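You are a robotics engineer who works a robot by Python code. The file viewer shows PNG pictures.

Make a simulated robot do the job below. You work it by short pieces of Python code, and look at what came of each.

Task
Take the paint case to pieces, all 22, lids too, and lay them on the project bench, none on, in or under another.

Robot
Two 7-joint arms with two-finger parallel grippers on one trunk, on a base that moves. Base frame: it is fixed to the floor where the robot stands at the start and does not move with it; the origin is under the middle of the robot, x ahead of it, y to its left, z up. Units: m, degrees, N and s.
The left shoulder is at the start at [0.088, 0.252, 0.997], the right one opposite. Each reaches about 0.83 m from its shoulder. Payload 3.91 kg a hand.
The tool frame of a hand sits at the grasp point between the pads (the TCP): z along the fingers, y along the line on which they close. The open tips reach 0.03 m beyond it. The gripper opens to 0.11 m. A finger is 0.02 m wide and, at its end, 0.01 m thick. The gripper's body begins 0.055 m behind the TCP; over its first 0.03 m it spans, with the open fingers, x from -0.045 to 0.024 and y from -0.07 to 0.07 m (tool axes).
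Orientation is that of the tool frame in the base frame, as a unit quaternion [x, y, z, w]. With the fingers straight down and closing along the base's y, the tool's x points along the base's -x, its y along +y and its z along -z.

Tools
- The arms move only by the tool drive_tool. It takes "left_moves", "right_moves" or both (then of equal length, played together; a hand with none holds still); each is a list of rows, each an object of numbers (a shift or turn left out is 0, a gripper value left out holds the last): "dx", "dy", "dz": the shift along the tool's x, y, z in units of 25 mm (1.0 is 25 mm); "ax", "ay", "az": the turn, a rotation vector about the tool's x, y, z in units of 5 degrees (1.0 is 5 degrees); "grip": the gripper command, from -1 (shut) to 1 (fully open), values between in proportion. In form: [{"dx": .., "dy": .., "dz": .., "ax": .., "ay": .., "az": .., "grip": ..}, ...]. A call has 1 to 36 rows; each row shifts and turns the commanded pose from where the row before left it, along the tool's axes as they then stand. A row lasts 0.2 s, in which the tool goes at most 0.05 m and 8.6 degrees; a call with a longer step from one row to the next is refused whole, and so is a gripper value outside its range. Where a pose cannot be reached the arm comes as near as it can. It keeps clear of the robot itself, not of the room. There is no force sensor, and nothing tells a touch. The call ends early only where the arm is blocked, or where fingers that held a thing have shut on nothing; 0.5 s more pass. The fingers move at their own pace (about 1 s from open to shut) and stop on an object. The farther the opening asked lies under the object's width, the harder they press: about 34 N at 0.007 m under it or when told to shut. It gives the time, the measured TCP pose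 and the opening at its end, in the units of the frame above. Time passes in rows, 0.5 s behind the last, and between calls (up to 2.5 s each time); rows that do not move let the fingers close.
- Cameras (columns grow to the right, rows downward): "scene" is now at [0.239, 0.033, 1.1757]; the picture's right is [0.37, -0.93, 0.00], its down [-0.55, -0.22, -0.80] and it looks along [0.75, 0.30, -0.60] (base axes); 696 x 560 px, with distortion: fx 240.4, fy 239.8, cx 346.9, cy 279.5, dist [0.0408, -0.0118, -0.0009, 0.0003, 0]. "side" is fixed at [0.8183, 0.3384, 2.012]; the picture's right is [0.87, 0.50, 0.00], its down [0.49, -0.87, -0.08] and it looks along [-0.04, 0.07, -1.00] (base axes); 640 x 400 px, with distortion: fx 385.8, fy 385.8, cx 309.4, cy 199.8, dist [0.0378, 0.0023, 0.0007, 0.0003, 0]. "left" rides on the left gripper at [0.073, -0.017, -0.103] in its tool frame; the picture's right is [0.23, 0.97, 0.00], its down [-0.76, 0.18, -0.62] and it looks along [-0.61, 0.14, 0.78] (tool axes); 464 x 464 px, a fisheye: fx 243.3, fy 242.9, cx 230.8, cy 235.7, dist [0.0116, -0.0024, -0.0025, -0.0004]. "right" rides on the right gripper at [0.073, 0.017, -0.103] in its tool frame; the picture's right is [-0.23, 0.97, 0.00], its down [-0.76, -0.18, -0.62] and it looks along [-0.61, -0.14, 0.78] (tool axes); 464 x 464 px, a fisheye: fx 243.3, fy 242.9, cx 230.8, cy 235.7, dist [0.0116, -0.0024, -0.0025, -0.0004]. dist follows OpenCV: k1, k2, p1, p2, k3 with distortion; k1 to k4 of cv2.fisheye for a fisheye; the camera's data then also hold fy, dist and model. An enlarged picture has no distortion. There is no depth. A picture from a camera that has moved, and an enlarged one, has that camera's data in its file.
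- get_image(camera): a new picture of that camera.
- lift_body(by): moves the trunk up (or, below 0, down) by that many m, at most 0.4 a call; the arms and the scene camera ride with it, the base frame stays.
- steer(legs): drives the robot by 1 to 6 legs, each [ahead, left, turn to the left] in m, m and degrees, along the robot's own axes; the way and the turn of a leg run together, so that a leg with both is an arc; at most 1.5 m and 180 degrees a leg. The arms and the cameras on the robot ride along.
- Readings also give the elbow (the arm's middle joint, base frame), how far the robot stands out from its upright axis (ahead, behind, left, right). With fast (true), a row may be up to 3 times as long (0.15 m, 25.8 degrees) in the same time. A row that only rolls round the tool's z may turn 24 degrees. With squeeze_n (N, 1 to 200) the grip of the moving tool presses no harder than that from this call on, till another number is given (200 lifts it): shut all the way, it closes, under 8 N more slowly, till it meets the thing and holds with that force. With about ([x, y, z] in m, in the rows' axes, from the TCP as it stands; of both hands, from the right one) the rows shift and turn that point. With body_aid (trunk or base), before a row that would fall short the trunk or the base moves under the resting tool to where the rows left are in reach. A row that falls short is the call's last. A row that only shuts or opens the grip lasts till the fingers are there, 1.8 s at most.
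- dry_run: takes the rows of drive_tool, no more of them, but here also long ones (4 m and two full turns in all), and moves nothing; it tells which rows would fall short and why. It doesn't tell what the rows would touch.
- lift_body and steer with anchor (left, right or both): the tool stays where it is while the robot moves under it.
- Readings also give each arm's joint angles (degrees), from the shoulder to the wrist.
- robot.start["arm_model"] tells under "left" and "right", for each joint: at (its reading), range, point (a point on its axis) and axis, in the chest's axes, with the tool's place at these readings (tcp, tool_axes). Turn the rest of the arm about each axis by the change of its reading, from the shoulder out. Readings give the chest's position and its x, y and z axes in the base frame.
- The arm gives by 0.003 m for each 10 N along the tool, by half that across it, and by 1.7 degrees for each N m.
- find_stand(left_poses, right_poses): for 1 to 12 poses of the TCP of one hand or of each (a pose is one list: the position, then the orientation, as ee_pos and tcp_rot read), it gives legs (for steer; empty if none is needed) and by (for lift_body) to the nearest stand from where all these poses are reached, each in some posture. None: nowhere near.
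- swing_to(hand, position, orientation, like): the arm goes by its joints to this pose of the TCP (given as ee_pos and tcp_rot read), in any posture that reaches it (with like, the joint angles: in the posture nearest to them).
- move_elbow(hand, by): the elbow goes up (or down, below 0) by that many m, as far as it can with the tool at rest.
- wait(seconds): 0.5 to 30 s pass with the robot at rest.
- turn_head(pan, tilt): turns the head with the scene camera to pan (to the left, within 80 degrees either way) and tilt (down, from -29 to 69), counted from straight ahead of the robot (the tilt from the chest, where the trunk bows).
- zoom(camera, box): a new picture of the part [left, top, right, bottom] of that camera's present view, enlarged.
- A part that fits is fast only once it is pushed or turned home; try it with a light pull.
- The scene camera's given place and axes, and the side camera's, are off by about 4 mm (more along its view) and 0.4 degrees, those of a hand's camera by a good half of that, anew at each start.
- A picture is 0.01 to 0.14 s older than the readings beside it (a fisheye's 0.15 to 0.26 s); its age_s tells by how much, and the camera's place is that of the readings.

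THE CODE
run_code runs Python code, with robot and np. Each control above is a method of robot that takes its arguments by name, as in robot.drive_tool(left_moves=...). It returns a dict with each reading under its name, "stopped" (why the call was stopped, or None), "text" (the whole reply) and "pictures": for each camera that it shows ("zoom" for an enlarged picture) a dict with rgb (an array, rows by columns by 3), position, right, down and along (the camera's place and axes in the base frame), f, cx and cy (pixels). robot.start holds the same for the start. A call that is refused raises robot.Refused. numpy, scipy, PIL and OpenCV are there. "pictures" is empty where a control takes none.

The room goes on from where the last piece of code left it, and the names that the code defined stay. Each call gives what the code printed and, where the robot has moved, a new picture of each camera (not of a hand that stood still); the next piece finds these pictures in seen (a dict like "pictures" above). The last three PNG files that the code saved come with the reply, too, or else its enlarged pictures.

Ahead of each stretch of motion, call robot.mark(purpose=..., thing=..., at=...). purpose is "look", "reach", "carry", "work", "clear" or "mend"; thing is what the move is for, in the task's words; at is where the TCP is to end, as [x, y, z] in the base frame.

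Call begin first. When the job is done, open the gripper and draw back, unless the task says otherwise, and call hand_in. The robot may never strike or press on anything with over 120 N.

Request:
begin()

```text
The code runs in /workdir/runs/start0.
time: 0.0
left_ee_pos: [0.4021, 0.456, 1.089]
left_tcp_rot: [0.0, 1.0, 0.0, 0.001]
left_finger_gap: 0.1101
left_joint angles: [34.8, 121.4, 24.4, 97.2, 125.5, -105.5, 19.4]
left_elbow: [0.117, 0.534, 1.1807]
right_ee_pos: [0.4647, -0.0125, 1.0159]
right_tcp_rot: [0.0, 1.0, 0.0, 0.0]
right_finger_gap: 0.11
right_joint angles: [136.3, 10.4, -66.1, 90.8, -78.2, 115.2, -94.7]
right_elbow: [0.413, -0.2858, 1.0719]
trunk travel left (down, up): [-0.256, 0.258]
robot x, y, heading: [-0.0018, 0.0032, -0.5]
stands out: [0.515, 0.321, 0.606, 0.354]
chest position: [0.0729, -0.0008, 1.0094]
chest axes: [[0.8103, 0.0, -0.586], [0.0, 1.0, 0.0], [0.586, 0.0, 0.8103]]
head pan, tilt: [22.0, 36.5]
at 0 s; pictures: scene, right, left, side
```

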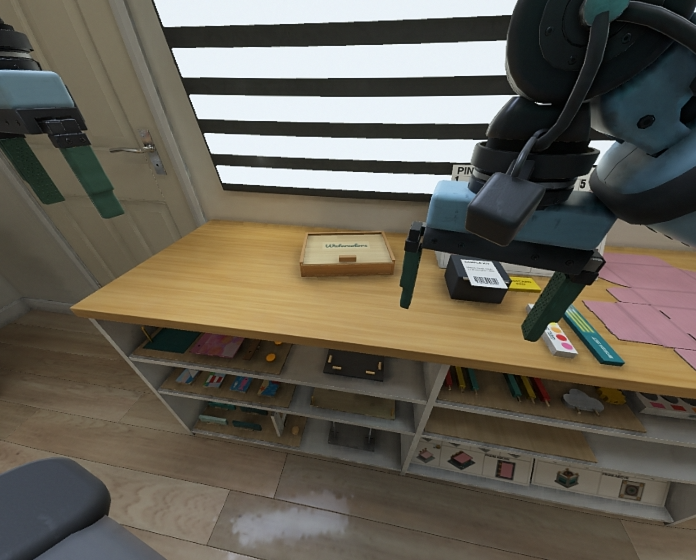

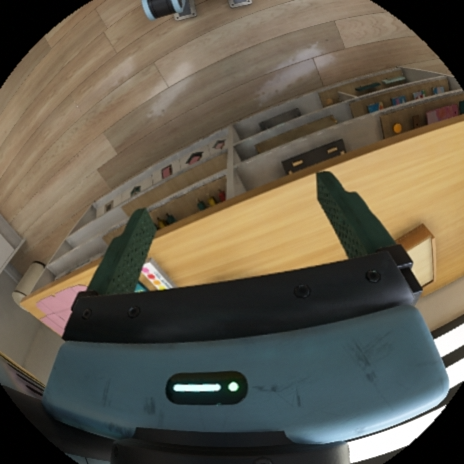

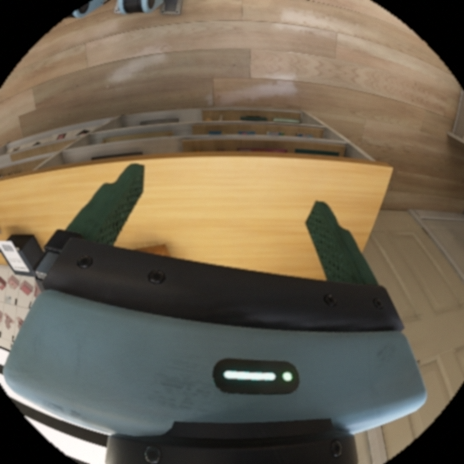

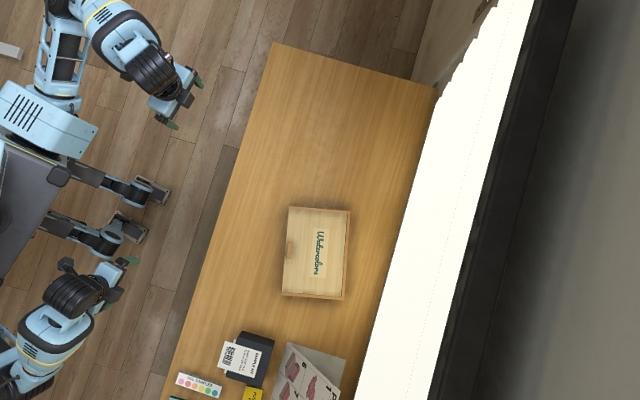

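```python
print(robot.start.keys())
print(robot.start['text'])
from PIL import Image
r=robot.zoom(camera="side",box=[255,190,375,310]); Image.fromarray(r['pictures']['zoom']['rgb']).save('z1.png'); print({k:v for k,v in r['pictures']['zoom'].items() if k!='rgb'}, r['pictures']['zoom']['rgb'].shape)
r=robot.zoom(camera="scene",box=[285,205,410,300]); Image.fromarray(r['pictures']['zoom']['rgb']).save('z2.png'); print({k:v for k,v in r['pictures']['zoom'].items() if k!='rgb'}, r['pictures']['zoom']['rgb'].shape)
print(robot.start['arm_model'])
print({k:{kk:vv for kk,vv in v.items() if kk!='rgb'} for k,v in robot.start['pictures'].items()})
```

```text
dict_keys(['stopped', 'text', 'time', 'left_ee_pos', 'left_tcp_rot', 'left_finger_gap', 'left_joint angles', 'left_elbow', 'right_ee_pos', 'right_tcp_rot', 'right_finger_gap', 'right_joint angles', 'right_elbow', 'trunk travel left (down, up)', 'robot x, y, heading', 'stands out', 'chest position', 'chest axes', 'head pan, tilt', 'pictures', 'arm_model'])
time: 0.0
left_ee_pos: [0.4021, 0.456, 1.089]
left_tcp_rot: [0.0, 1.0, 0.0, 0.001]
left_finger_gap: 0.1101
left_joint angles: [34.8, 121.4, 24.4, 97.2, 125.5, -105.5, 19.4]
left_elbow: [0.117, 0.534, 1.1807]
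right_ee_pos: [0.4647, -0.0125, 1.0159]
right_tcp_rot: [0.0, 1.0, 0.0, 0.0]
right_finger_gap: 0.11
right_joint angles: [136.3, 10.4, -66.1, 90.8, -78.2, 115.2, -94.7]
right_elbow: [0.413, -0.2858, 1.0719]
trunk travel left (down, up): [-0.256, 0.258]
robot x, y, heading: [-0.0018, 0.0032, -0.5]
stands out: [0.515, 0.321, 0.606, 0.354]
chest position: [0.0729, -0.0008, 1.0094]
chest axes: [[0.8103, 0.0, -0.586], [0.0, 1.0, 0.0], [0.586, 0.0, 0.8103]]
head pan, tilt: [22.0, 36.5]
{'position': array([0.8183, 0.3384, 2.012 ]), 'right': array([0.8688, 0.4951, 0.    ]), 'down': array([ 0.4937, -0.8664, -0.0751]), 'along': array([-0.0372,  0.0653, -0.9972]), 'f': 1280.2, 'cx': 301.3, 'cy': 32.4, 'age_s': 0.034} (397, 640, 3)
{'position': array([0.239 , 0.033 , 1.1757]), 'right': array([ 0.374 , -0.9274,  0.    ]), 'down': array([-0.5521, -0.2226, -0.8035]), 'along': array([ 0.7452,  0.3005, -0.5953]), 'f': 1343.0, 'cx': 344.7, 'cy': 431.1, 'age_s': 0.026} (562, 696, 3)
{'left': {'at': [34.82, 121.39, 24.39, 97.18, 125.45, -105.54, 19.41], 'range': [[-66.0, 170.0], [-23.0, 147.0], [-147.0, 147.0], [2.0, 144.0], [-164.0, 164.0], [-115.0, 115.0], [-172.0, 172.0]], 'point': [[0.02, 0.182, 0.0], [0.02, 0.252, 0.0], [-0.0097, 0.3372, 0.0427], [-0.0626, 0.5296, 0.1666], [-0.0125, 0.5228, 0.256], [0.1085, 0.4559, 0.4126], [0.1408, 0.4559, 0.3681]], 'axis': [[0.0, -1.0, 0.0], [0.8209, 0.0, 0.5711], [0.2975, -0.8536, -0.4276], [0.783, 0.4744, -0.4024], [-0.5792, 0.3202, -0.7497], [-0.2694, -0.9431, -0.1947], [-0.5861, 0.0001, 0.8102]], 'slides': [False, False, False, False, False, False, False], 'tcp': [0.2199, 0.4558, 0.2587], 'tool_axes': [[-0.8102, 0.0, -0.5861], [0.0001, 1.0, -0.0001], [0.5861, -0.0001, -0.8102]]}, 'right': {'at': [136.34, 10.37, -66.14, 90.83, -78.25, 115.16, -94.74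], 'range': [[-66.0, 170.0], [-23.0, 147.0], [-147.0, 147.0], [2.0, 144.0], [-164.0, 164.0], [-115.0, 115.0], [-172.0, 172.0]], 'point': [[0.02, -0.182, 0.0], [0.02, -0.252, 0.0], [0.0878, -0.27, 0.071], [0.2406, -0.2849, 0.2488], [0.2424, -0.2013, 0.3084], [0.2029, -0.0128, 0.3895], [0.2352, -0.0128, 0.345]], 'axis': [[0.0, -1.0, 0.0], [0.7234, 0.0, -0.6904], [0.6791, -0.1801, 0.7116], [-0.7119, -0.398, 0.5787], [-0.1888, 0.9021, 0.3881], [-0.8073, 0.0824, -0.5844], [0.5864, -0.0001, -0.81]], 'slides': [False, False, False, False, False, False, False], 'tcp': [0.3143, -0.0129, 0.2356], 'tool_axes': [[-0.81, -0.0001, -0.5864], [0.0, 1.0, -0.0002], [0.5864, -0.0001, -0.81]]}}
{'scene': {'position': array([0.239 , 0.033 , 1.1757]), 'right': array([ 0.374 , -0.9274,  0.    ]), 'down': array([-0.5521, -0.2226, -0.8035]), 'along': array([ 0.7452,  0.3005, -0.5953]), 'f': 240.4, 'cx': 346.9, 'cy': 279.5, 'fy': 239.8, 'dist': array([ 0.0408, -0.0118, -0.0009,  0.0003,  0.    ]), 'model': 'radial', 'age_s': 0.026}, 'right': {'position': array([0.3912, 0.0041, 1.1198]), 'right': array([2.288e-01, 9.735e-01, 1.000e-04]), 'down': array([ 0.7603, -0.1788,  0.6245]), 'along': array([ 0.608 , -0.1428, -0.781 ]), 'f': 243.3, 'cx': 230.8, 'cy': 235.7, 'fy': 242.9, 'dist': array([ 0.0116, -0.0024, -0.0025, -0.0004]), 'model': 'fisheye', 'age_s': 0.19}, 'left': {'position': array([0.3278, 0.4394, 1.1913]), 'right': array([-2.271e-01,  9.738e-01, -3.000e-04]), 'down': array([0.7616, 0.1777, 0.6232]), 'along': array([ 0.607 ,  0.1413, -0.782 ]), 'f': 243.3, 'cx': 230.8, 'cy': 235.7, 'fy': 242.9, 'dist': array([ 0.0116, -0.0024, -0.0025, -0.0004]), 'model': 'fisheye', 'age_s': 0.232}, 'side': {'position': array([0.8183, 0.3384, 2.012 ]), 'right': array([0.8688, 0.4951, 0.    ]), 'down': array([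 0.4937, -0.8664, -0.0751]), 'along': array([-0.0372,  0.0653, -0.9972]), 'f': 385.8, 'cx': 309.4, 'cy': 199.8, 'fy': 385.8, 'dist': array([0.0378, 0.0023, 0.0007, 0.0003, 0.    ]), 'model': 'radial', 'age_s': 0.034}}
at 0 s; pictures: z1.png, z2.png
```

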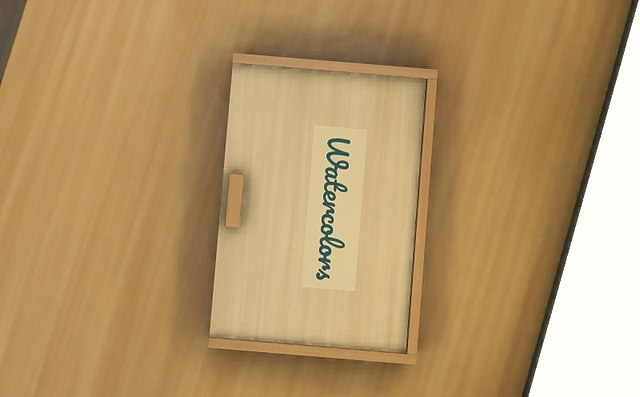

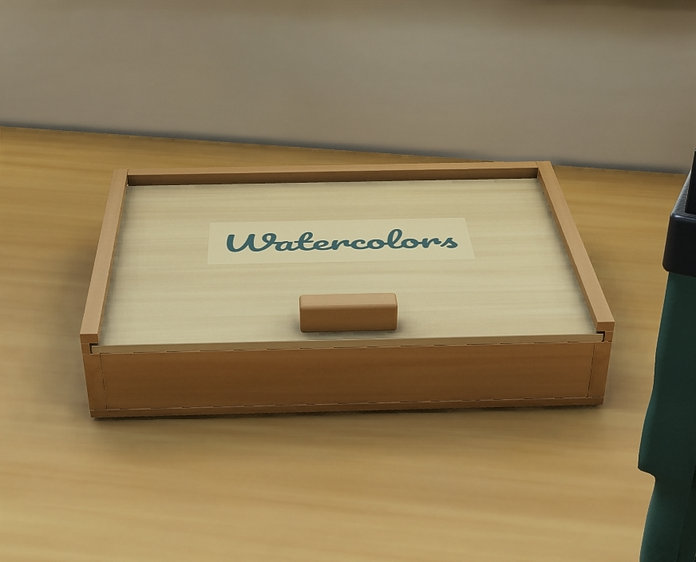

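```python
import cv2
from scipy.spatial.transform import Rotation as Rot
def ray(p,uv):
    uv=np.array(uv,float).reshape(1,1,2)
    K=np.array([[p['f'],0,p['cx']],[0,p.get('fy',p['f']),p['cy']],[0,0,1]])
    if p.get('model')=='fisheye':
        n=cv2.fisheye.undistortPoints(uv,K,np.array(p['dist'],float))[0,0]
    elif 'dist' in p:
        n=cv2.undistortPoints(uv,K,np.array(p['dist'],float))[0,0]
    else:
        n=(uv[0,0]-[p['cx'],p['cy']])/p['f']
    d=n[0]*np.array(p['right'])+n[1]*np.array(p['down'])+np.array(p['along'])
    return np.array(p['position']),d/np.linalg.norm(d)
def proj(p,X):
    X=np.array(X,float).reshape(-1,3)-p['position']
    c=np.stack([X@p['right'],X@p['down'],X@p['along']],1)
    K=np.array([[p['f'],0,p['cx']],[0,p.get('fy',p['f']),p['cy']],[0,0,1]])
    if p.get('model')=='fisheye':
        u,_=cv2.fisheye.projectPoints(c.reshape(-1,1,3),np.zeros(3),np.zeros(3),K,np.array(p['dist'],float))
    else:
        u,_=cv2.projectPoints(c,np.zeros(3),np.zeros(3),K,np.array(p.get('dist',np.zeros(5)),float))
    return u.reshape(-1,2)
def onz(p,uv,z):
    o,d=ray(p,uv); return o+d*(z-o[2])/d[2]
def tri(*obs):
    A=np.zeros((3,3));b=np.zeros(3);rs=[]
    for p,uv in obs:
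        o,d=ray(p,uv);M=np.eye(3)-np.outer(d,d);A+=M;b+=M@o;rs.append((o,M))
    X=np.linalg.solve(A,b)
    return X,[float(np.linalg.norm(M@(X-o))) for o,M in rs]
def zoom(cam,box,name=None):
    p=robot.zoom(camera=cam,box=[int(v) for v in box])['pictures']['zoom']
    if name: Image.fromarray(p['rgb']).save(name)
    return p
np.set_printoptions(precision=4,suppress=True)
zs=zoom("side",[255,190,375,310]); zc=zoom("scene",[285,205,410,300])
for n,a,b in [('FL top',(233,53),(80,335)),('BL top',(438,69),(114,169)),('BR top',(416,364),(550,161)),('FR top',(208,348),(614,322)),('knob L front',(229,174),(300,304)),('knobR front',(225,226),(398,302))]:
    print(n,*tri((zs,a),(zc,b)))
S=robot.start['pictures']
print(tri((S['side'],(273,43)),(S['scene'],(71,309))))
print(tri((S['side'],(437,87)),(S['scene'],(207,220))))
z3=zoom("scene",[30,180,330,380],'a.png'); z4=zoom("side",[130,20,480,400],'b.png')
z5=zoom("scene",[400,180,696,420],'c.png')
```

```text
FL top [0.7255 0.371  0.8087] [0.0029914343373762314, 0.0029914343373760796]
BL top [0.9011 0.4528 0.8081] [0.0022305276835019, 0.002230527683501881]
BR top [1.0175 0.2043 0.8067] [0.002071489140548303, 0.002071489140548244]
FR top [0.8427 0.1226 0.8068] [0.002996591693090263, 0.0029965916930903592]
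knob L front [0.7793 0.272  0.8193] [0.0032856062100706063, 0.0032856062100705226]
knobR front [0.8006 0.2277 0.8186] [0.0021051604666175237, 0.0021051604666174526]
(array([0.401 , 0.82  , 0.7561]), [0.004100826534295397, 0.004100826534295502])
(array([0.9476, 0.9641, 0.7524]), [0.008442085444154031, 0.008442085444153936])
at 0 s; pictures: a.png, b.png, c.png
```

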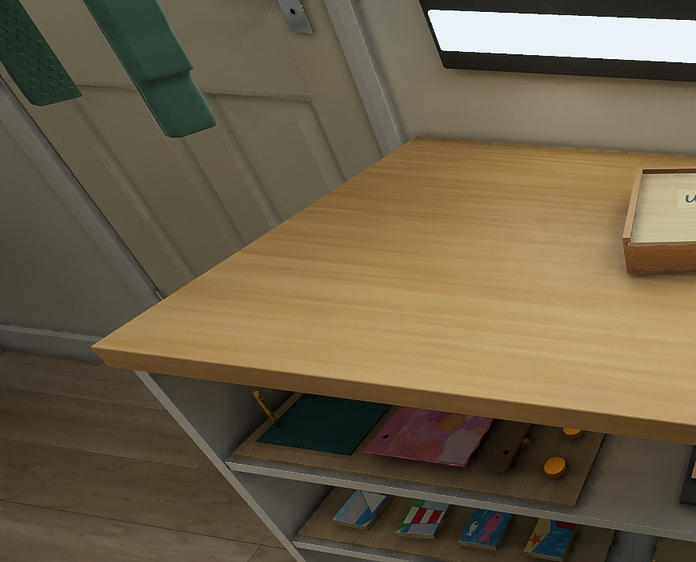

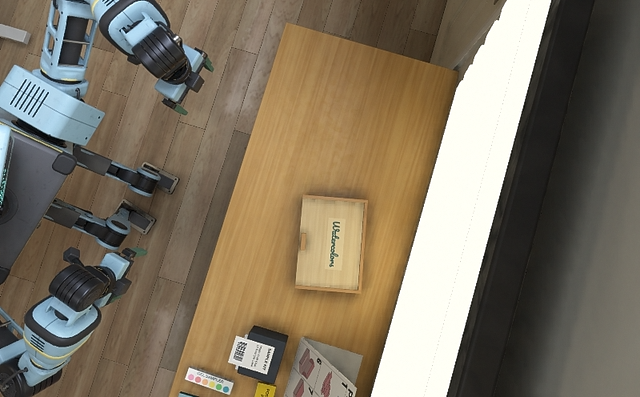

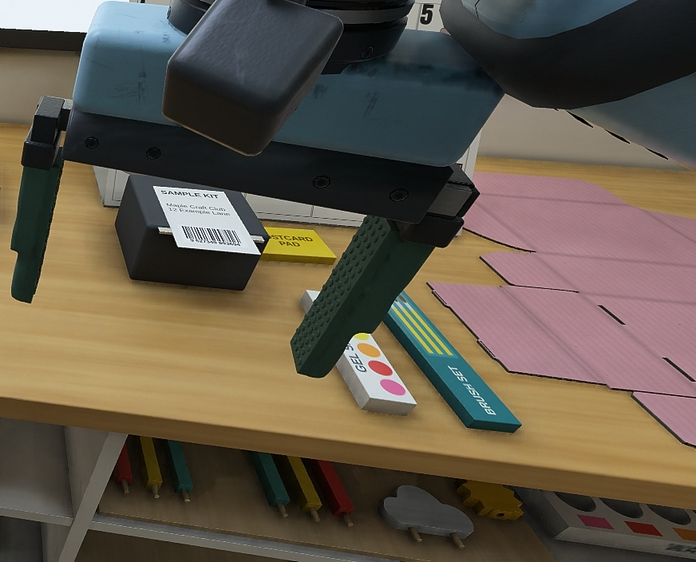

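```python
for uv in [(273,43),(163,397),(437,87),(218,220)]: print(uv,onz(S['side'],uv,0.755))
print('scene edge',[onz(S['scene'],uv,0.755) for uv in [(71,309),(400,350),(690,386)]])
print('feet',onz(S['side'],(169,195),0.03),onz(S['side'],(148,232),0.03))
print('knee',onz(S['side'],(150,190),0.4),onz(S['side'],(122,240),0.4))
print('bench foot',[onz(S['scene'],uv,0.0) for uv in [(192,434),(405,475),(665,522)]])
print('kit',[onz(S['side'],uv,0.80) for uv in [(240,331),(275,340),(224,341)]],'sign',onz(S['side'],(287,342),0.755),onz(S['side'],(346,360),0.755))
zoom("side",[0,120,200,300],'a.png')
def qdown(yaw):  # fingers down; yaw=0 -> tool y along base y, tool x along -x
    return (Rot.from_euler('z',yaw,degrees=True)*Rot.from_quat([0,1,0,0])).as_quat()
print(robot.find_stand(left_poses=[[0.79,0.25,0.83,*qdown(-65)],[0.6,0.16,0.83,*qdown(-65)],[0.93,0.42,0.79,*qdown(25)],[0.98,0.22,0.79,*qdown(25)],[0.8,0.8,0.79,*qdown(15)],[0.5,0.75,0.79,*qdown(15)]])['text'])
print([m for m in dir(robot) if not m.startswith('_')])
```

```text
(273, 43) [0.4045 0.8181 0.755 ]
(163, 397) [ 0.6804 -0.3363  0.755 ]
(437, 87) [0.9532 0.9563 0.755 ]
(218, 220) [0.5461 0.2166 0.755 ]
scene edge [array([0.3986, 0.8268, 0.755 ]), array([0.5763, 0.049 , 0.755 ]), array([ 0.6959, -0.4473,  0.755 ])]
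feet [0.106 0.133 0.03 ] [ 0.1123 -0.0807  0.03  ]
knee [0.1599 0.1504 0.4   ] [ 0.1694 -0.0824  0.4   ]
bench foot [array([0.4116, 0.8273, 0.    ]), array([ 0.6121, -0.0588,  0.    ]), array([ 0.8154, -0.9116,  0.    ])]
kit [array([ 0.7878, -0.0362,  0.8   ]), array([ 0.8941, -0.0066,  0.8   ]), array([ 0.7605, -0.0854,  0.8   ])] sign [ 0.933 -0.006  0.755] [1.1215 0.0387 0.755 ]
legs: [[0.225, 0.225, 0.0], [0.0, 0.0, -30.0]]
by: -0.1
['Refused', 'start']
at 0 s; pictures: scene, side, a.png
```

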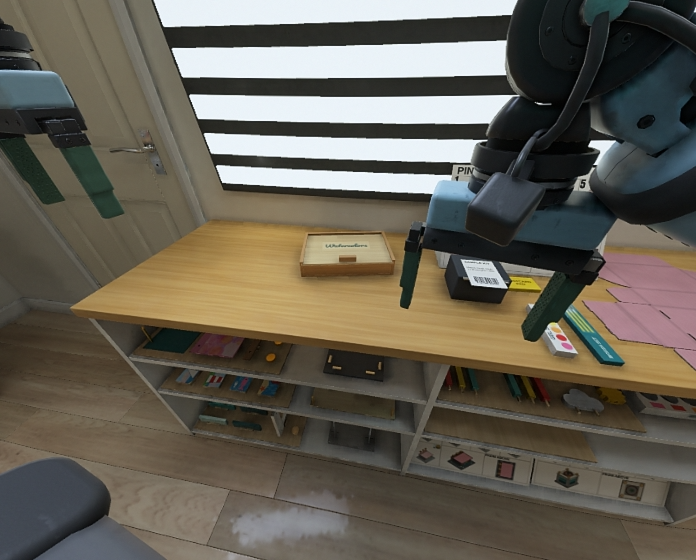

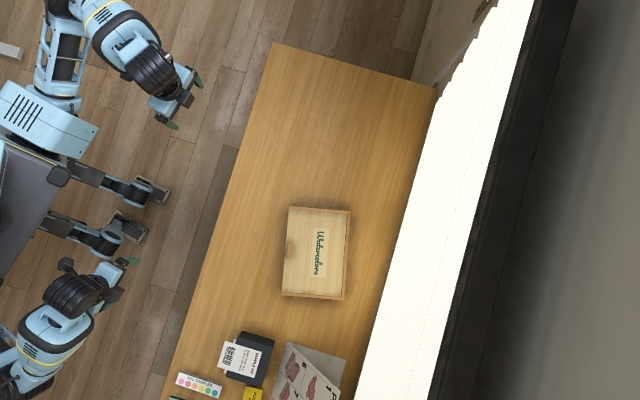

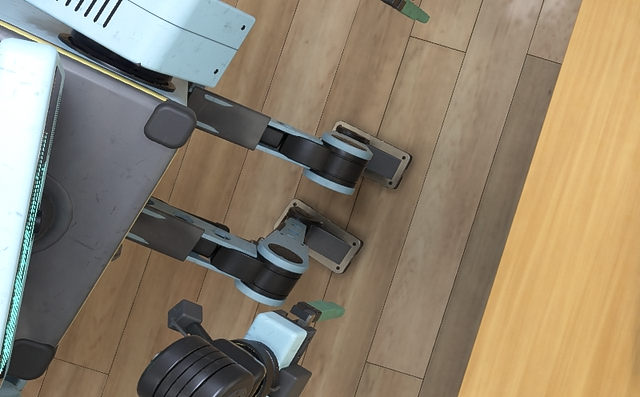

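```python
from scipy.optimize import least_squares
AM=robot.start['arm_model']
def fk_chest(hand,q):
    m=AM[hand];R=np.eye(3);t=np.zeros(3);pts=[]
    for i in range(7):
        a=np.array(m['axis'][i]);a/=np.linalg.norm(a);p=np.array(m['point'][i])
        pts.append(R@p+t)
        Ri=Rot.from_rotvec(a*np.radians(q[i]-m['at'][i])).as_matrix()
        t=t+R@(p-Ri@p);R=R@Ri
    return R@np.array(m['tcp'])+t,R@np.array(m['tool_axes']).T,pts
def chest(st): return np.array(st['chest position']),np.array(st['chest axes']).T
def fk(hand,q,ch):
    p,R,pts=fk_chest(hand,q);return ch[0]+ch[1]@p,ch[1]@R,[ch[0]+ch[1]@x for x in pts]
def ik(hand,pos,Rm,ch,q0,w=0.0002):
    rg=np.array(AM[hand]['range'])
    def f(q):
        p,R,_=fk(hand,q,ch)
        return np.r_[(p-pos)*10,Rot.from_matrix(R@Rm.T).as_rotvec()*2,(q-q0)*w]
    r=least_squares(f,np.clip(q0,rg[:,0]+1.1,rg[:,1]-1.1),bounds=(rg[:,0]+1,rg[:,1]-1))
    e=f(r.x);return r.x,np.linalg.norm(e[:3])/10,np.degrees(np.linalg.norm(e[3:6])/2)
st=robot.start
print(fk('left',st['left_joint angles'],chest(st))[:2])
BA=13.4
U=np.array([np.cos(np.radians(BA)),np.sin(np.radians(BA)),0]);V=np.array([-U[1],U[0],0]);Z=np.array([0,0,1.])
def B(u,v,z): return u*U+v*V+z*Z
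def toB(X): return np.array([np.dot(X,U),np.dot(X,V),X[2]])
def Rd(yaw): return Rot.from_quat(qdown(yaw))
def chest_at(u,v,h):
    Rz=Rot.from_euler('z',h,degrees=True).as_matrix();c=chest(robot.start)
    return B(u,v,0)+Rz@c[0],Rz@c[1]
ch=chest_at(0.36,0.06,BA)
q=np.array(st['left_joint angles'])
for n,p,y in [('knob',[0.795,0.25,0.83],-65),('out',[0.61,0.165,0.83],-65),('lidplace',B(0.94,0.55,0.8),-77),('boxBL',[0.89,0.42,0.79],25),('boxBR',[0.98,0.22,0.79],25),('boxFR',[0.86,0.16,0.79],25),('front',B(0.63,0.3,0.79),13),('frontL',B(0.63,0.65,0.79),13),('frontR',B(0.63,-0.1,0.79),13)]:
    r=ik('left',np.array(p),Rd(y).as_matrix(),ch,q);print(n,r[0].round(),round(r[1],4),round(r[2],1), fk('left',r[0],ch)[2][3])
q=np.array(st['right_joint angles'])
for n,p,y in [('knob',[0.795,0.25,0.83],115),('boxBL',[0.89,0.42,0.79],25),('boxBR',[0.98,0.22,0.79],25),('boxFR',[0.86,0.16,0.79],25),('front',B(0.63,0.3,0.79),13),('frontR',B(0.63,-0.1,0.79),13)]:
    r=ik('right',np.array(p),Rd(y).as_matrix(),ch,q);print(n,r[0].round(),round(r[1],4),round(r[2],1), fk('right',r[0],ch)[2][3])
zk0=zoom('scene',[325,245,370,281],'a.png')
zf0=zoom('scene',[380,210,580,350],'b.png')
zf1=zoom('scene',[0,110,140,230],'c.png')
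```

```text
(array([0.4028, 0.4547, 1.0901]), array([[-1.    ,  0.0008,  0.0002],
       [ 0.0008,  1.    , -0.0008],
       [-0.0002, -0.0009, -1.    ]]))
knob [-52. 146.  90. 117.  91. -74.   5.] 0.0616 16.1 [0.6119 0.6314 1.0094]
out [-52. 146.  90. 143.  90. -67.  31.] 0.087 21.9 [0.6119 0.6314 1.0103]
lidplace [-23. 128.  36.  75. 117. -69. -82.] 0.0 0.0 [0.4992 0.6992 1.0877]
boxBL [-56. 146.  90.  90.  88. -83.  68.] 0.0215 5.8 [0.6119 0.6314 0.9869]
boxBR [-59. 146.  90. 101.  82. -56.  80.] 0.1433 32.1 [0.6109 0.6311 0.9708]
boxFR [-60. 146.  90. 115.  81. -59.  94.] 0.1295 30.0 [0.6105 0.631  0.9663]
front [-10. 134.  34. 143. 105. -58.  74.] 0.0417 11.3 [0.4981 0.6744 1.1469]
frontL [ 56. 128. -59. 117. 114. -48.  -8.] 0.0 0.0 [0.2514 0.666  1.1754]
frontR [-65. 146.  88. 140.  74. -56. 107.] 0.1621 35.9 [0.6068 0.6302 0.9413]
knob [ 141.   13. -103.  112.  -90.   77. -171.] 0.0288 16.1 [ 0.804  -0.0542  1.0801]
boxBL [ 124.  -22.  -90.   32.  -92.   86. -138.] 0.0089 2.4 [0.7352 0.1337 0.9872]
boxBR [ 120.   11.  -83.   60.  -98.   93. -143.] 0.0 0.0 [ 0.8114 -0.0382  0.9698]
boxFR [ 116.   28.  -80.  102.  -98.   97. -119.] 0.0 0.0 [ 0.8068 -0.1423  0.9484]
front [120. -22. -90.  92. -96.  85. -65.] 0.0268 7.2 [0.7339 0.1334 0.9676]
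frontR [ 97.  35. -67. 143. -92. 113. -75.] 0.03 8.1 [ 0.7712 -0.1888  0.8686]
at 0 s; pictures: a.png, b.png, c.png
```

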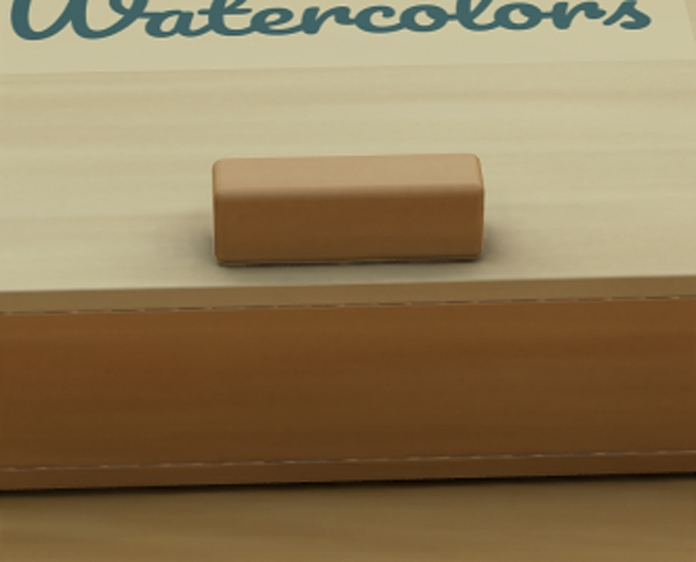

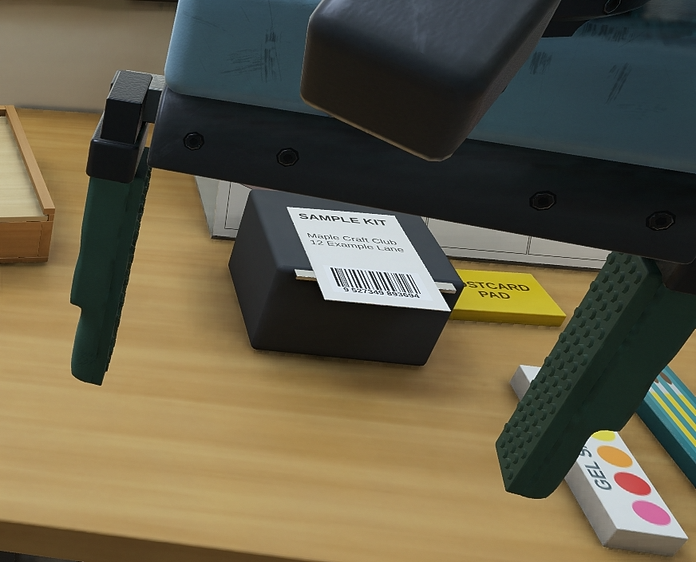

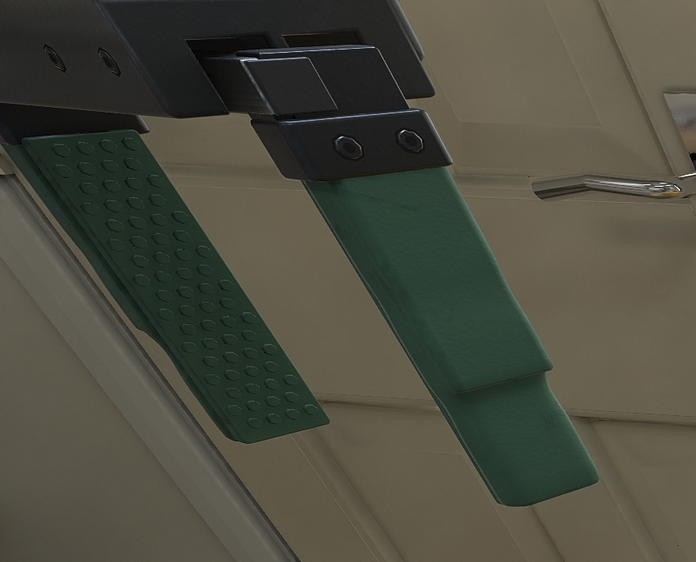

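```python
for (u,v,h) in [(0.33,0.04,BA),(0.36,0.0,BA)]:
  ch=chest_at(u,v,h); print(u,v,h)
  q=np.array([120,20,-80,90,90,-95,50.])
  for n,p,y in [('knob',[0.795,0.25,0.83],-65),('out',[0.61,0.165,0.83],-65),('lidplace',B(0.94,0.55,0.8),-77),('boxBL',[0.89,0.42,0.79],25),('boxBR',[0.98,0.22,0.79],25),('boxFR',[0.86,0.16,0.79],25),('front',B(0.63,0.3,0.79),13),('front2',B(0.7,0.3,0.79),13),('frontL',B(0.63,0.65,0.79),13),('midL',B(0.85,0.65,0.79),13),('frontR',B(0.63,-0.1,0.79),13)]:
    r=ik('left',np.array(p),Rd(y).as_matrix(),ch,q);print(n,r[0].round(),round(r[1],4),round(r[2],1), fk('left',r[0],ch)[2][3])
```

```text
0.33 0.04 13.4
knob [123.  16. -83.  96.  88. -97.   1.] 0.0 0.0 [0.6447 0.5173 0.9848]
out [122.   7. -83. 126.  91. -98.  41.] 0.0 0.0 [0.6625 0.4664 0.9787]
lidplace [121.  56. -82.  61.  86. -92. -85.] 0.0 0.0 [0.4871 0.6801 0.9832]
boxBL [120.  25. -83.  73.  83. -93.  58.] 0.0 0.0 [0.6175 0.5646 0.9685]
boxBR [124. -22. -87.  11.  86. -86.  45.] 0.009 2.4 [0.6646 0.301  0.9884]
boxFR [120.  -4. -85.  68.  82. -93.  83.] 0.0 0.0 [0.6721 0.4046 0.9672]
front [119.  69. -87. 143.  92. -91.  74.] 0.0259 7.0 [0.4155 0.7055 0.9803]
front2 [114.  66. -81. 139.  86. -92.  72.] 0.0 0.0 [0.4274 0.7017 0.9699]
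frontL [119. 112. -89. 110.  91. -85.  -2.] 0.0 0.0 [0.1746 0.6703 1.0089]
midL [117.  73. -81.  69.  87. -90.  -4.] 0.0 0.0 [0.3915 0.7102 0.9827]
frontR [116. -13. -87. 103.  82. -97. 115.] 0.0 0.0 [0.6692 0.3538 0.946 ]
0.36 0.0 13.4
knob [122.  24. -82. 107.  89. -97.   5.] 0.0 0.0 [0.6615 0.5255 0.9808]
out [122.  11. -82. 136.  92. -98.  46.] 0.0 0.0 [0.6932 0.4592 0.9775]
lidplace [120.  62. -82.  64.  86. -92. -88.] 0.0 0.0 [0.492  0.6624 0.9835]
boxBL [119.  34. -82.  84.  84. -93.  61.] 0.0 0.0 [0.6229 0.5741 0.9655]
boxBR [122.  -4. -85.  45.  83. -91.  60.] 0.0 0.0 [0.7113 0.3721 0.9778]
boxFR [119.   5. -84.  84.  82. -95.  90.] 0.0 0.0 [0.7018 0.4244 0.9598]
front [120.  81. -89. 143.  95. -90.  61.] 0.0384 10.4 [0.3813 0.6824 0.9893]
front2 [115.  77. -83. 143.  87. -90.  65.] 0.0026 0.7 [0.4046 0.6812 0.9823]
frontL [120. 115. -90. 105.  91. -85. -11.] 0.0 0.0 [0.1947 0.6272 1.0089]
midL [117.  77. -81.  67.  88. -89. -10.] 0.0 0.0 [0.4055 0.6813 0.9855]
frontR [115.  -8. -87. 115.  82. -98. 122.] 0.0 0.0 [0.7077 0.3463 0.9394]
at 0 s; pictures: none, as the robot has not moved
```

```python
ST=dict(robot.start)
def upd(r):
    for k,v in r.items():
        if k not in('pictures','text'): ST[k]=v
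    if r.get('stopped'): print('STOPPED',r['stopped'])
    return r
def pose(h): return np.array(ST[h+'_ee_pos']),Rot.from_quat(ST[h+'_tcp_rot'])
def g(w): return float(np.clip(w/0.055-1,-1,1))
def yawof(R):
    y=R.as_matrix()[:,1];return np.degrees(np.arctan2(-y[0],y[1]))
def show(h='left'):
    p,R=pose(h);print('t',ST['time'],h,p,'B',toB(p),'yaw %.1f'%yawof(R),'zaxis',R.as_matrix()[:,2],'gap',ST[h+'_finger_gap'],ST[h+'_joint angles'])
def plan(p0,R0,wps,acc=0.014):
    """wps: dict(p,R,w(opening, set from start of the segment),v(max m per row),r(blend radius at this point))"""
    P=[np.array(p0,float)];Rs=[R0];Wd=[None];Vs=[None];Rr=[0]
    for w in wps:
        P.append(np.array(w.get('p',P[-1]),float));Rs.append(w.get('R',Rs[-1]));Wd.append(w.get('w'));Vs.append(w.get('v',0.045));Rr.append(w.get('r',0.0))
    n=len(P)-1;L=[0]+[np.linalg.norm(P[i]-P[i-1]) for i in range(1,n+1)]
    rr=[0]*(n+1)
    for i in range(1,n): rr[i]=min(Rr[i],L[i]*(0.5 if Rr[i-1]>0 and i>1 else 0.95),L[i+1]*(0.5 if i+1<n and Rr[i+1]>0 else 0.95))
    pts=[];par=[]
    for i in range(1,n+1):
        a=rr[i-1]/L[i] if L[i]>1e-9 else 0;b=1-(rr[i]/L[i] if L[i]>1e-9 else 0)
        for s in np.linspace(a,b,80): pts.append(P[i-1]+(P[i]-P[i-1])*s);par.append(i-1+s)
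        if i<n and rr[i]>0:
            A=P[i-1]+(P[i]-P[i-1])*b;c=rr[i]/L[i+1];C=P[i]+(P[i+1]-P[i])*c
            for s in np.linspace(0,1,40)[1:-1]:
                pts.append((1-s)**2*A+2*s*(1-s)*P[i]+s*s*C);par.append((1-s)**2*(i-1+b)+2*s*(1-s)*i+s*s*(i+c))
    pts=np.array(pts);par=np.array(par)
    ang=[0]+[np.degrees((Rs[i-1].inv()*Rs[i]).magnitude()) for i in range(1,n+1)]
    cang=np.interp(par,np.arange(n+1),np.cumsum(ang))
    ds=np.maximum(np.linalg.norm(np.diff(pts,axis=0),axis=1),np.diff(cang)/8.0*0.045)+1e-9
    seg=np.clip(np.ceil((par[1:]+par[:-1])/2-1e-9).astype(int),1,n)
    vm=np.array([Vs[k] for k in seg]);v=np.r_[0.003,np.minimum(vm[1:],vm[:-1]),0.002]
    for i in range(len(ds)): v[i+1]=min(v[i+1],np.sqrt(v[i]**2+2*acc*ds[i]))
    for i in range(len(ds)-1,-1,-1): v[i]=min(v[i],np.sqrt(v[i+1]**2+2*acc*ds[i]))
    T=np.r_[0,np.cumsum(ds/((v[1:]+v[:-1])/2))];N=max(1,int(np.ceil(T[-1])))
    out=[];last=0
    for t in np.linspace(0,T[-1],N+1)[1:]:
        s=np.interp(t,T,par);p=np.array([np.interp(t,T,pts[:,k]) for k in range(3)])
        i=int(np.clip(np.ceil(s-1e-9),1,n));f=s-(i-1)
        R=Rs[i-1]*Rot.from_rotvec((Rs[i-1].inv()*Rs[i]).as_rotvec()*f)
        w=None
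        for k in range(last+1,i+1):
            if Wd[k] is not None: w=Wd[k]
        last=i;out.append((p,R,w))
    return out
def torows(p,R,seq):
    rows=[]
    for p1,R1,w in seq:
        d=R.inv().apply(p1-p)/0.025;a=np.degrees((R.inv()*R1).as_rotvec())/5
        row={k:float(x) for k,x in zip(['dx','dy','dz','ax','ay','az'],np.r_[d,a]) if abs(x)>1e-6}
        if w is not None: row['grip']=g(w)
        if not row: row={'dx':0.0}
        rows.append(row);p,R=p1,R1
    return rows
LAST={}
def go(h,wps,pre=None,post=None,dry=False,**kw):
    p,R=pose(h);rows=(pre or [])+(torows(p,R,plan(p,R,wps)) if wps else [])+(post or [])
    if dry:
        print(len(rows),robot.dry_run(**{h+'_moves':rows[:36]})['text']);return
    for i in range(0,len(rows),36):
        r=upd(robot.drive_tool(**{h+'_moves':rows[i:i+36]},**kw));LAST['r']=r
        if r['stopped']: print(r['text']);break
    show(h);return r
robot.mark(purpose="clear",thing="room over the paint case",at=[0.38,-0.33,1.02])
r=go('right',[dict(p=[0.38,-0.33,1.02])]);print(r['text'])
x,y,h=ST['robot x, y, heading'];tg=B(0.35,0.01,0)
dth=BA-h;d=Rot.from_euler('z',-(h+dth/2),degrees=True).apply(tg-[x,y,0])/np.sinc(np.radians(dth/2)/np.pi)
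robot.mark(purpose="reach",thing="paint case lid",at=[0.795,0.25,0.835])
r=upd(robot.steer(legs=[[float(d[0]),float(d[1]),float(dth)]]));print(r['text'],tg)
```

```text
t 2.7 right [ 0.3801 -0.3333  1.0186] B [ 0.2925 -0.4123  1.0186] yaw -0.0 zaxis [ 0.  0. -1.] gap 0.11 [151.2, 68.9, -77.4, 120.6, -61.5, 115.2, -120.8]
time: 2.7
left_ee_pos: [0.4021, 0.456, 1.089]
left_tcp_rot: [0.0, 1.0, 0.0, 0.001]
left_finger_gap: 0.1101
left_joint angles: [34.8, 121.4, 24.4, 97.1, 125.5, -105.6, 19.4]
left_elbow: [0.117, 0.534, 1.1807]
right_ee_pos: [0.3801, -0.3333, 1.0186]
right_tcp_rot: [0.0, 1.0, 0.0, 0.0]
right_finger_gap: 0.11
right_joint angles: [151.2, 68.9, -77.4, 120.6, -61.5, 115.2, -120.8]
right_elbow: [0.217, -0.5516, 1.066]
right joints allow a turn about the tool's z of: [290.0, -50.0]
trunk travel left (down, up): [-0.256, 0.258]
robot x, y, heading: [-0.0018, 0.0032, -0.5]
stands out: [0.449, 0.321, 0.606, 0.623]
chest position: [0.073, -0.0009, 1.0091]
chest axes: [[0.8101, 0.0001, -0.5863], [0.0, 1.0, 0.0001], [0.5863, 0.0, 0.8101]]
head pan, tilt: [22.0, 36.5]
STOPPED stopped in leg 1: the robot was blocked (the scanner: something stands in the base's way); the commanded pose is now the measured one
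time: 9.4
left_ee_pos: [0.5959, 0.605, 1.09]
left_tcp_rot: [-0.107, 0.994, 0.0, 0.0]
left_finger_gap: 0.1101
left_joint angles: [34.8, 121.4, 24.4, 97.2, 125.5, -105.6, 19.4]
left_elbow: [0.3051, 0.6161, 1.1831]
right_ee_pos: [0.7404, -0.1705, 1.0193]
right_tcp_rot: [-0.107, 0.994, -0.001, 0.0]
right_finger_gap: 0.11
right_joint angles: [151.2, 68.8, -77.4, 120.6, -61.5, 115.3, -120.7]
right_elbow: [0.6257, -0.4192, 1.0695]
trunk travel left (down, up): [-0.256, 0.258]
robot x, y, heading: [0.2979, 0.0692, 12.2]
stands out: [0.449, 0.321, 0.606, 0.623]
chest position: [0.3682, 0.0886, 1.0088]
chest axes: [[0.792, 0.1706, -0.5862], [-0.2106, 0.9776, 0.0], [0.5731, 0.1235, 0.8101]]
head pan, tilt: [22.0, 36.5]
stopped in leg 1: the robot was blocked (the scanner: something stands in the base's way); the commanded pose is now the measured one [0.3382 0.0908 0.    ]
at 9 s; pictures: scene, right, left, side
```

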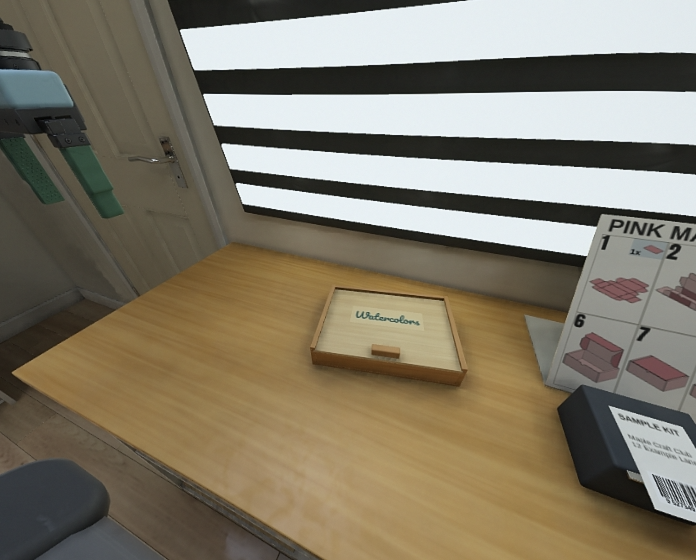

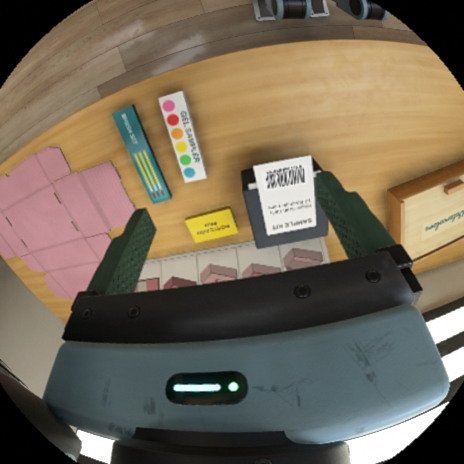

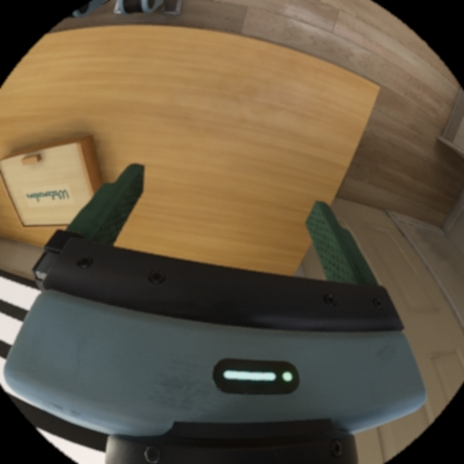

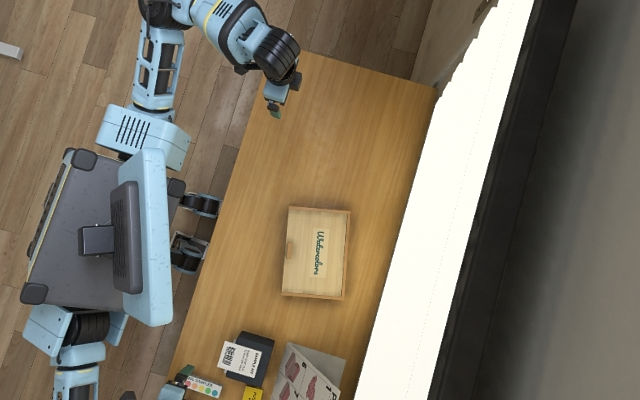

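```python
zc1=zoom('scene',[300,270,480,400],'a.png')
zk1=zoom('scene',[330,305,446,398],'b.png')
zs1=zoom('side',[262,200,368,304],'c.png')
print({k:v for k,v in zc1.items() if k!='rgb'})
zl1=zoom('left',[0,125,116,241]); zr1=zoom('right',[364,160,464,260])
seen1=seen
```

```text
{'position': array([0.5252, 0.1567, 1.1754]), 'right': array([ 0.5609, -0.8279,  0.    ]), 'down': array([-0.4928, -0.3339, -0.8035]), 'along': array([ 0.6652,  0.4507, -0.5953]), 'f': 938.3, 'cx': 182.6, 'cy': 65.9, 'age_s': 0.038}
at 9 s; pictures: a.png, b.png, c.png
```

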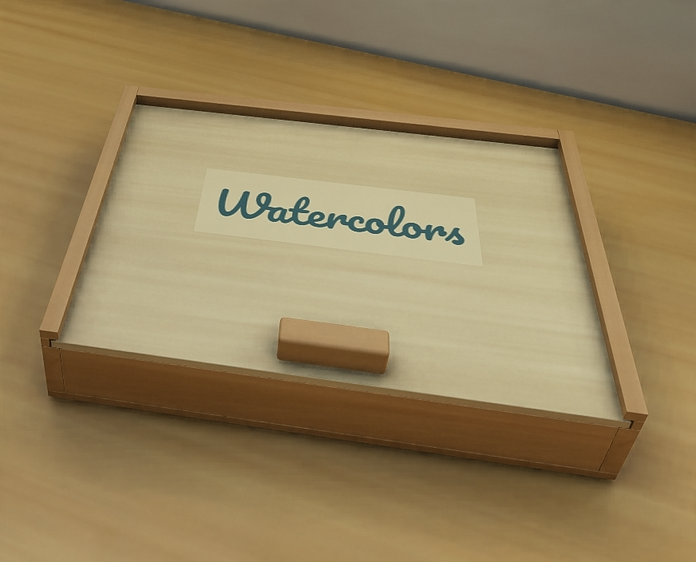

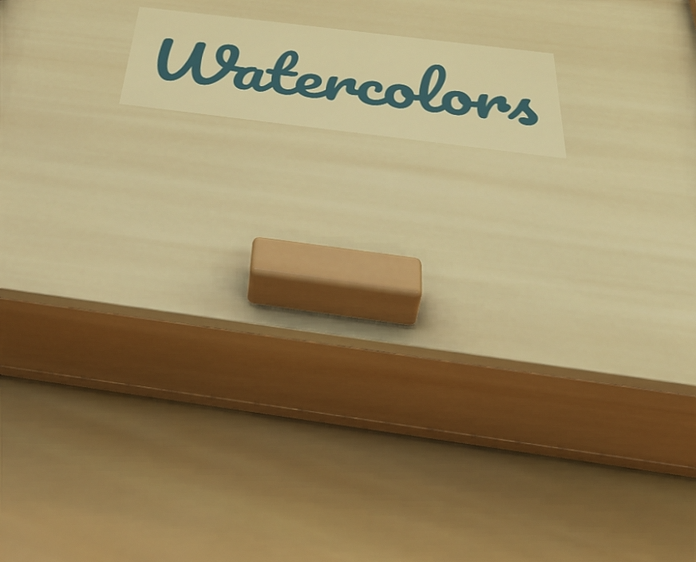

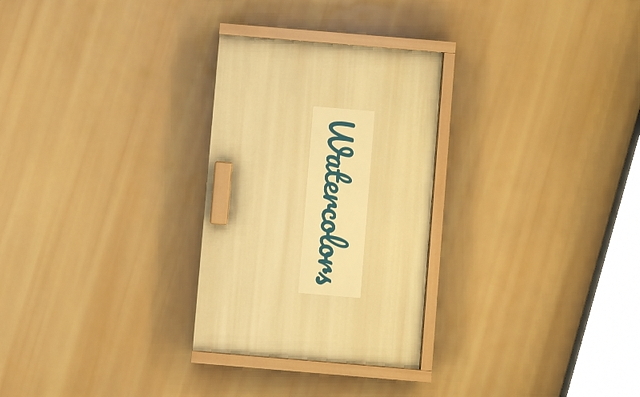

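```python
Image.fromarray(zl1['rgb']).resize((928,928),Image.LANCZOS).save('a.png');Image.fromarray(zr1['rgb']).resize((928,928),Image.LANCZOS).save('b.png');print(zl1['rgb'].shape,{k:v for k,v in zl1.items() if k!='rgb'})
```

```text
(464, 464, 3) {'position': array([0.5268, 0.5728, 1.1929]), 'right': array([-0.4263,  0.9046,  0.0012]), 'down': array([0.7075, 0.3326, 0.6235]), 'along': array([ 0.5636,  0.2667, -0.7818]), 'f': 442.6, 'cx': 689.1, 'cy': 390.4, 'age_s': 0.21}
at 9 s; pictures: a.png, b.png
```

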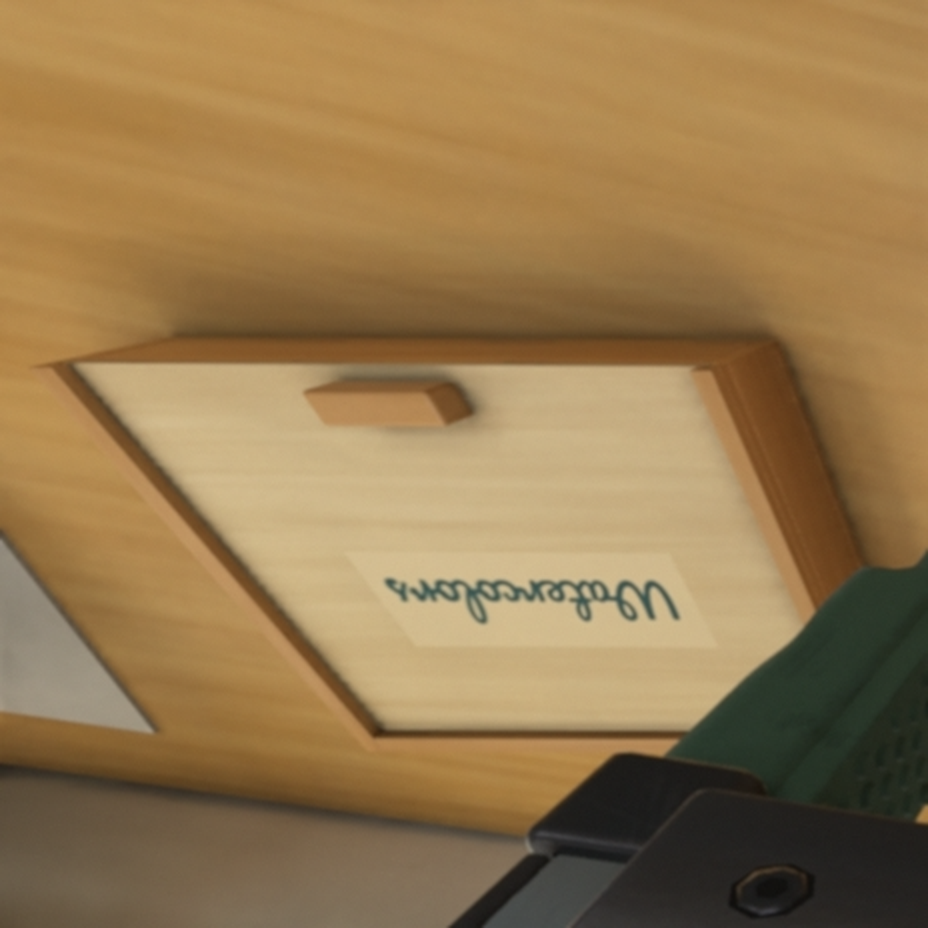

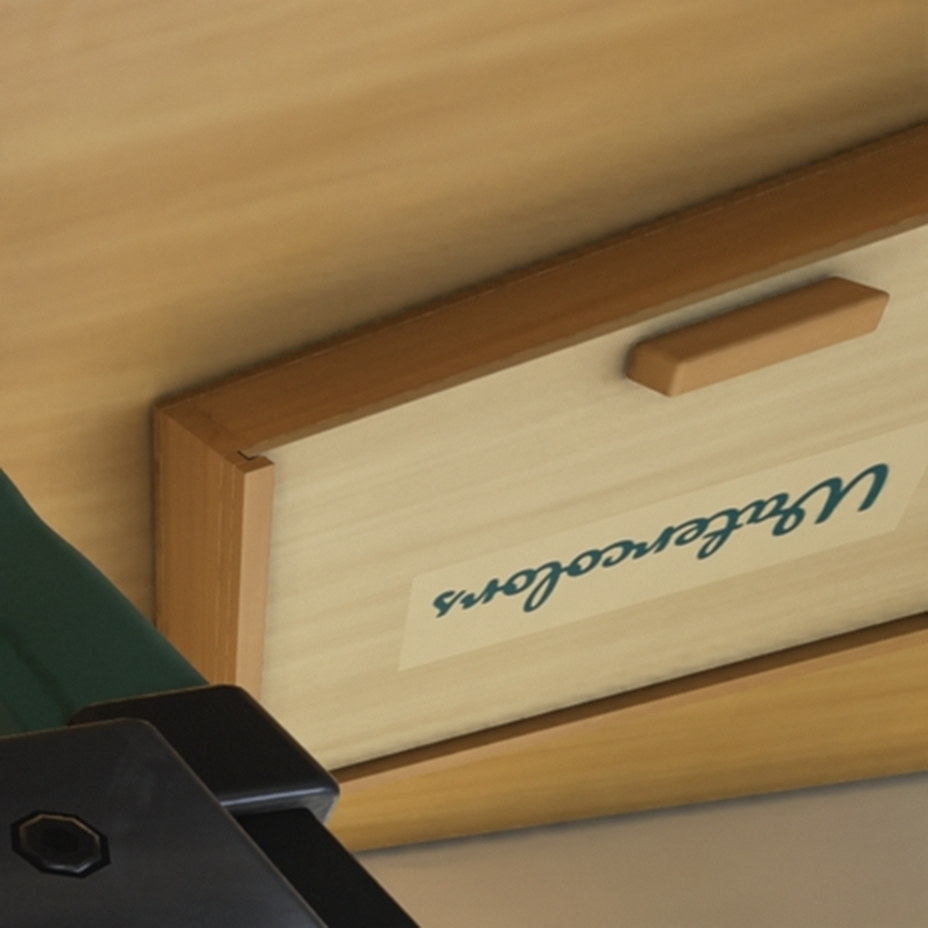

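```python
CAL={k:np.zeros(6) for k in['scene','side','left','right']}
def cor(p,cam,c=None):
    c=CAL[cam] if c is None else c
    M=np.stack([p['right'],p['down'],p['along']],1);M=Rot.from_matrix(M).as_matrix()
    M2=M@Rot.from_rotvec(c[3:]).as_matrix();q=dict(p)
    q['position']=np.array(p['position'])+M@c[:3];q['right'],q['down'],q['along']=M2.T;return q
def h2(uv): return (np.array(uv)+0.5)/2-0.5
OBS=[]
for cam,p,d in [
 ('scene',zc,dict(FL=(80,335),BL=(114,169),BR=(550,161),FR=(614,322),FLb=(91,417),FRb=(603,404),l1=(209,221),l2=(466,218),l3=(474,259),l4=(206,265))),
 ('scene',zc1,dict(FL=(39,330),BL=(125,85),BR=(573,131),FR=(648,415),FLb=(49,396),FRb=(616,479),l1=(206,169),l2=(475,198),l3=(483,265),l4=(194,231))),
 ('scene',zk1,dict(l1=(140,7),l2=(554,54),l3=(566,157),l4=(120,104),k1=(254,236),k2=(422,258),k3=(422,294),k4=(249,271))),
 ('side',zs1,dict(FL=(219.5,23),BL=(456,42),BR=(431,382),FR=(191,363),l1=(314,106),l2=(375,112),l3=(360,298),l4=(299,293),k1=(231,163),k2=(226,224),k3=(211.5,223),k4=(216,162))),
 ('left',zl1,dict(FR=h2((33,367)),FL=h2((712,369)),BR=h2((369,751)),FLb=h2((778,341)),FRb=h2((180,337)),l1=h2((718,648)),l2=h2((413,646)),l3=h2((345,552)),l4=h2((669,554)))),
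 ('right',zr1,dict(FR=h2((245,472)),FRb=h2((155,406)),l2=h2((399,671)),l3=h2((414,577)),l1=h2((897,527))))]:
    for k,uv in d.items(): OBS.append((cam,p,k,np.array(uv,float)))
def model(x):
    cx,cy,yw,D,W,zt,zb,zl,zk,la,lb,lw,ka,kb,kw=x[:15]
    e=np.array([np.cos(yw),np.sin(yw),0]);f=np.array([-e[1],e[0],0]);c=np.array([cx,cy,0])
    P=lambda a,b,z:c+a*e+b*f+z*Z
    return dict(FL=P(-D/2,W/2,zt),FR=P(-D/2,-W/2,zt),BL=P(D/2,W/2,zt),BR=P(D/2,-W/2,zt),FLb=P(-D/2,W/2,zb),FRb=P(-D/2,-W/2,zb),
      l1=P(lb,lw,zl),l2=P(lb,-lw,zl),l3=P(la,-lw,zl),l4=P(la,lw,zl),k1=P(kb,kw,zk),k2=P(kb,-kw,zk),k3=P(ka,-kw,zk),k4=P(ka,kw,zk))
SIG={'scene':np.r_[.003,.003,.005,[np.radians(.3)]*3],'side':np.r_[.003,.003,.006,[np.radians(.3)]*3],'left':np.r_[.0015,.0015,.003,[np.radians(.17)]*3],'right':np.r_[.0015,.0015,.003,[np.radians(.17)]*3]}
cams=list(CAL)
def res(x):
    m=model(x);C={c:x[15+6*i:21+6*i] for i,c in enumerate(cams)}
    r=[(proj(cor(p,cam,C[cam]),m[k])[0]-uv)/1.0 for cam,p,k,uv in OBS]
    return np.concatenate(r+[C[c]/SIG[c] for c in cams])
x0=np.r_[.872,.288,np.radians(25),.194,.275,.807,.755,.8,.818,0,.05,.075,-.09,-.078,.025,np.zeros(24)]
sol=least_squares(res,x0,x_scale=0.001);x=sol.x
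print(x[:15],np.degrees(x[2]));print(np.sqrt(np.diag(np.linalg.inv(sol.jac.T@sol.jac)))[:15])
for i,c in enumerate(cams): CAL[c]=x[15+6*i:21+6*i];print(c,CAL[c][:3],np.degrees(CAL[c][3:]))
print(np.abs(sol.fun[:-24]).max(),sol.fun[:-24].std());print(model(x));XB=x.copy()
```

```text
[ 0.8728  0.2928  0.4397  0.1957  0.2693  0.8065  0.7564  0.8029  0.8284
 -0.0179  0.0262  0.0688 -0.1016 -0.0892  0.0236] 25.192445575085458
[0.0017 0.0014 0.0015 0.0006 0.0006 0.0021 0.0022 0.0022 0.0022 0.0004
 0.0004 0.0002 0.0006 0.0006 0.0001]
scene [0.0057 0.0118 0.0216] [ 1.1124 -0.4925 -0.2971]
side [-0.0008 -0.0045 -0.1476] [0.9139 0.5252 4.4945]
left [-0.0032 -0.0013  0.0076] [ 0.2636  0.2731 -0.2232]
right [ 0.0077 -0.0041  0.0047] [ 0.0134  0.0164 -0.6364]
170.62217628871218 24.886791058061988
{'FL': array([0.7269, 0.3729, 0.8065]), 'FR': array([0.8415, 0.1293, 0.8065]), 'BL': array([0.904 , 0.4562, 0.8065]), 'BR': array([1.0186, 0.2126, 0.8065]), 'FLb': array([0.7269, 0.3729, 0.7564]), 'FRb': array([0.8415, 0.1293, 0.7564]), 'l1': array([0.8672, 0.3662, 0.8029]), 'l2': array([0.9258, 0.2417, 0.8029]), 'l3': array([0.8858, 0.2229, 0.8029]), 'l4': array([0.8273, 0.3474, 0.8029]), 'k1': array([0.782 , 0.2761, 0.8284]), 'k2': array([0.802 , 0.2334, 0.8284]), 'k3': array([0.7909, 0.2282, 0.8284]), 'k4': array([0.7708, 0.2709, 0.8284])}
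at 9 s; pictures: none, as the robot has not moved
```

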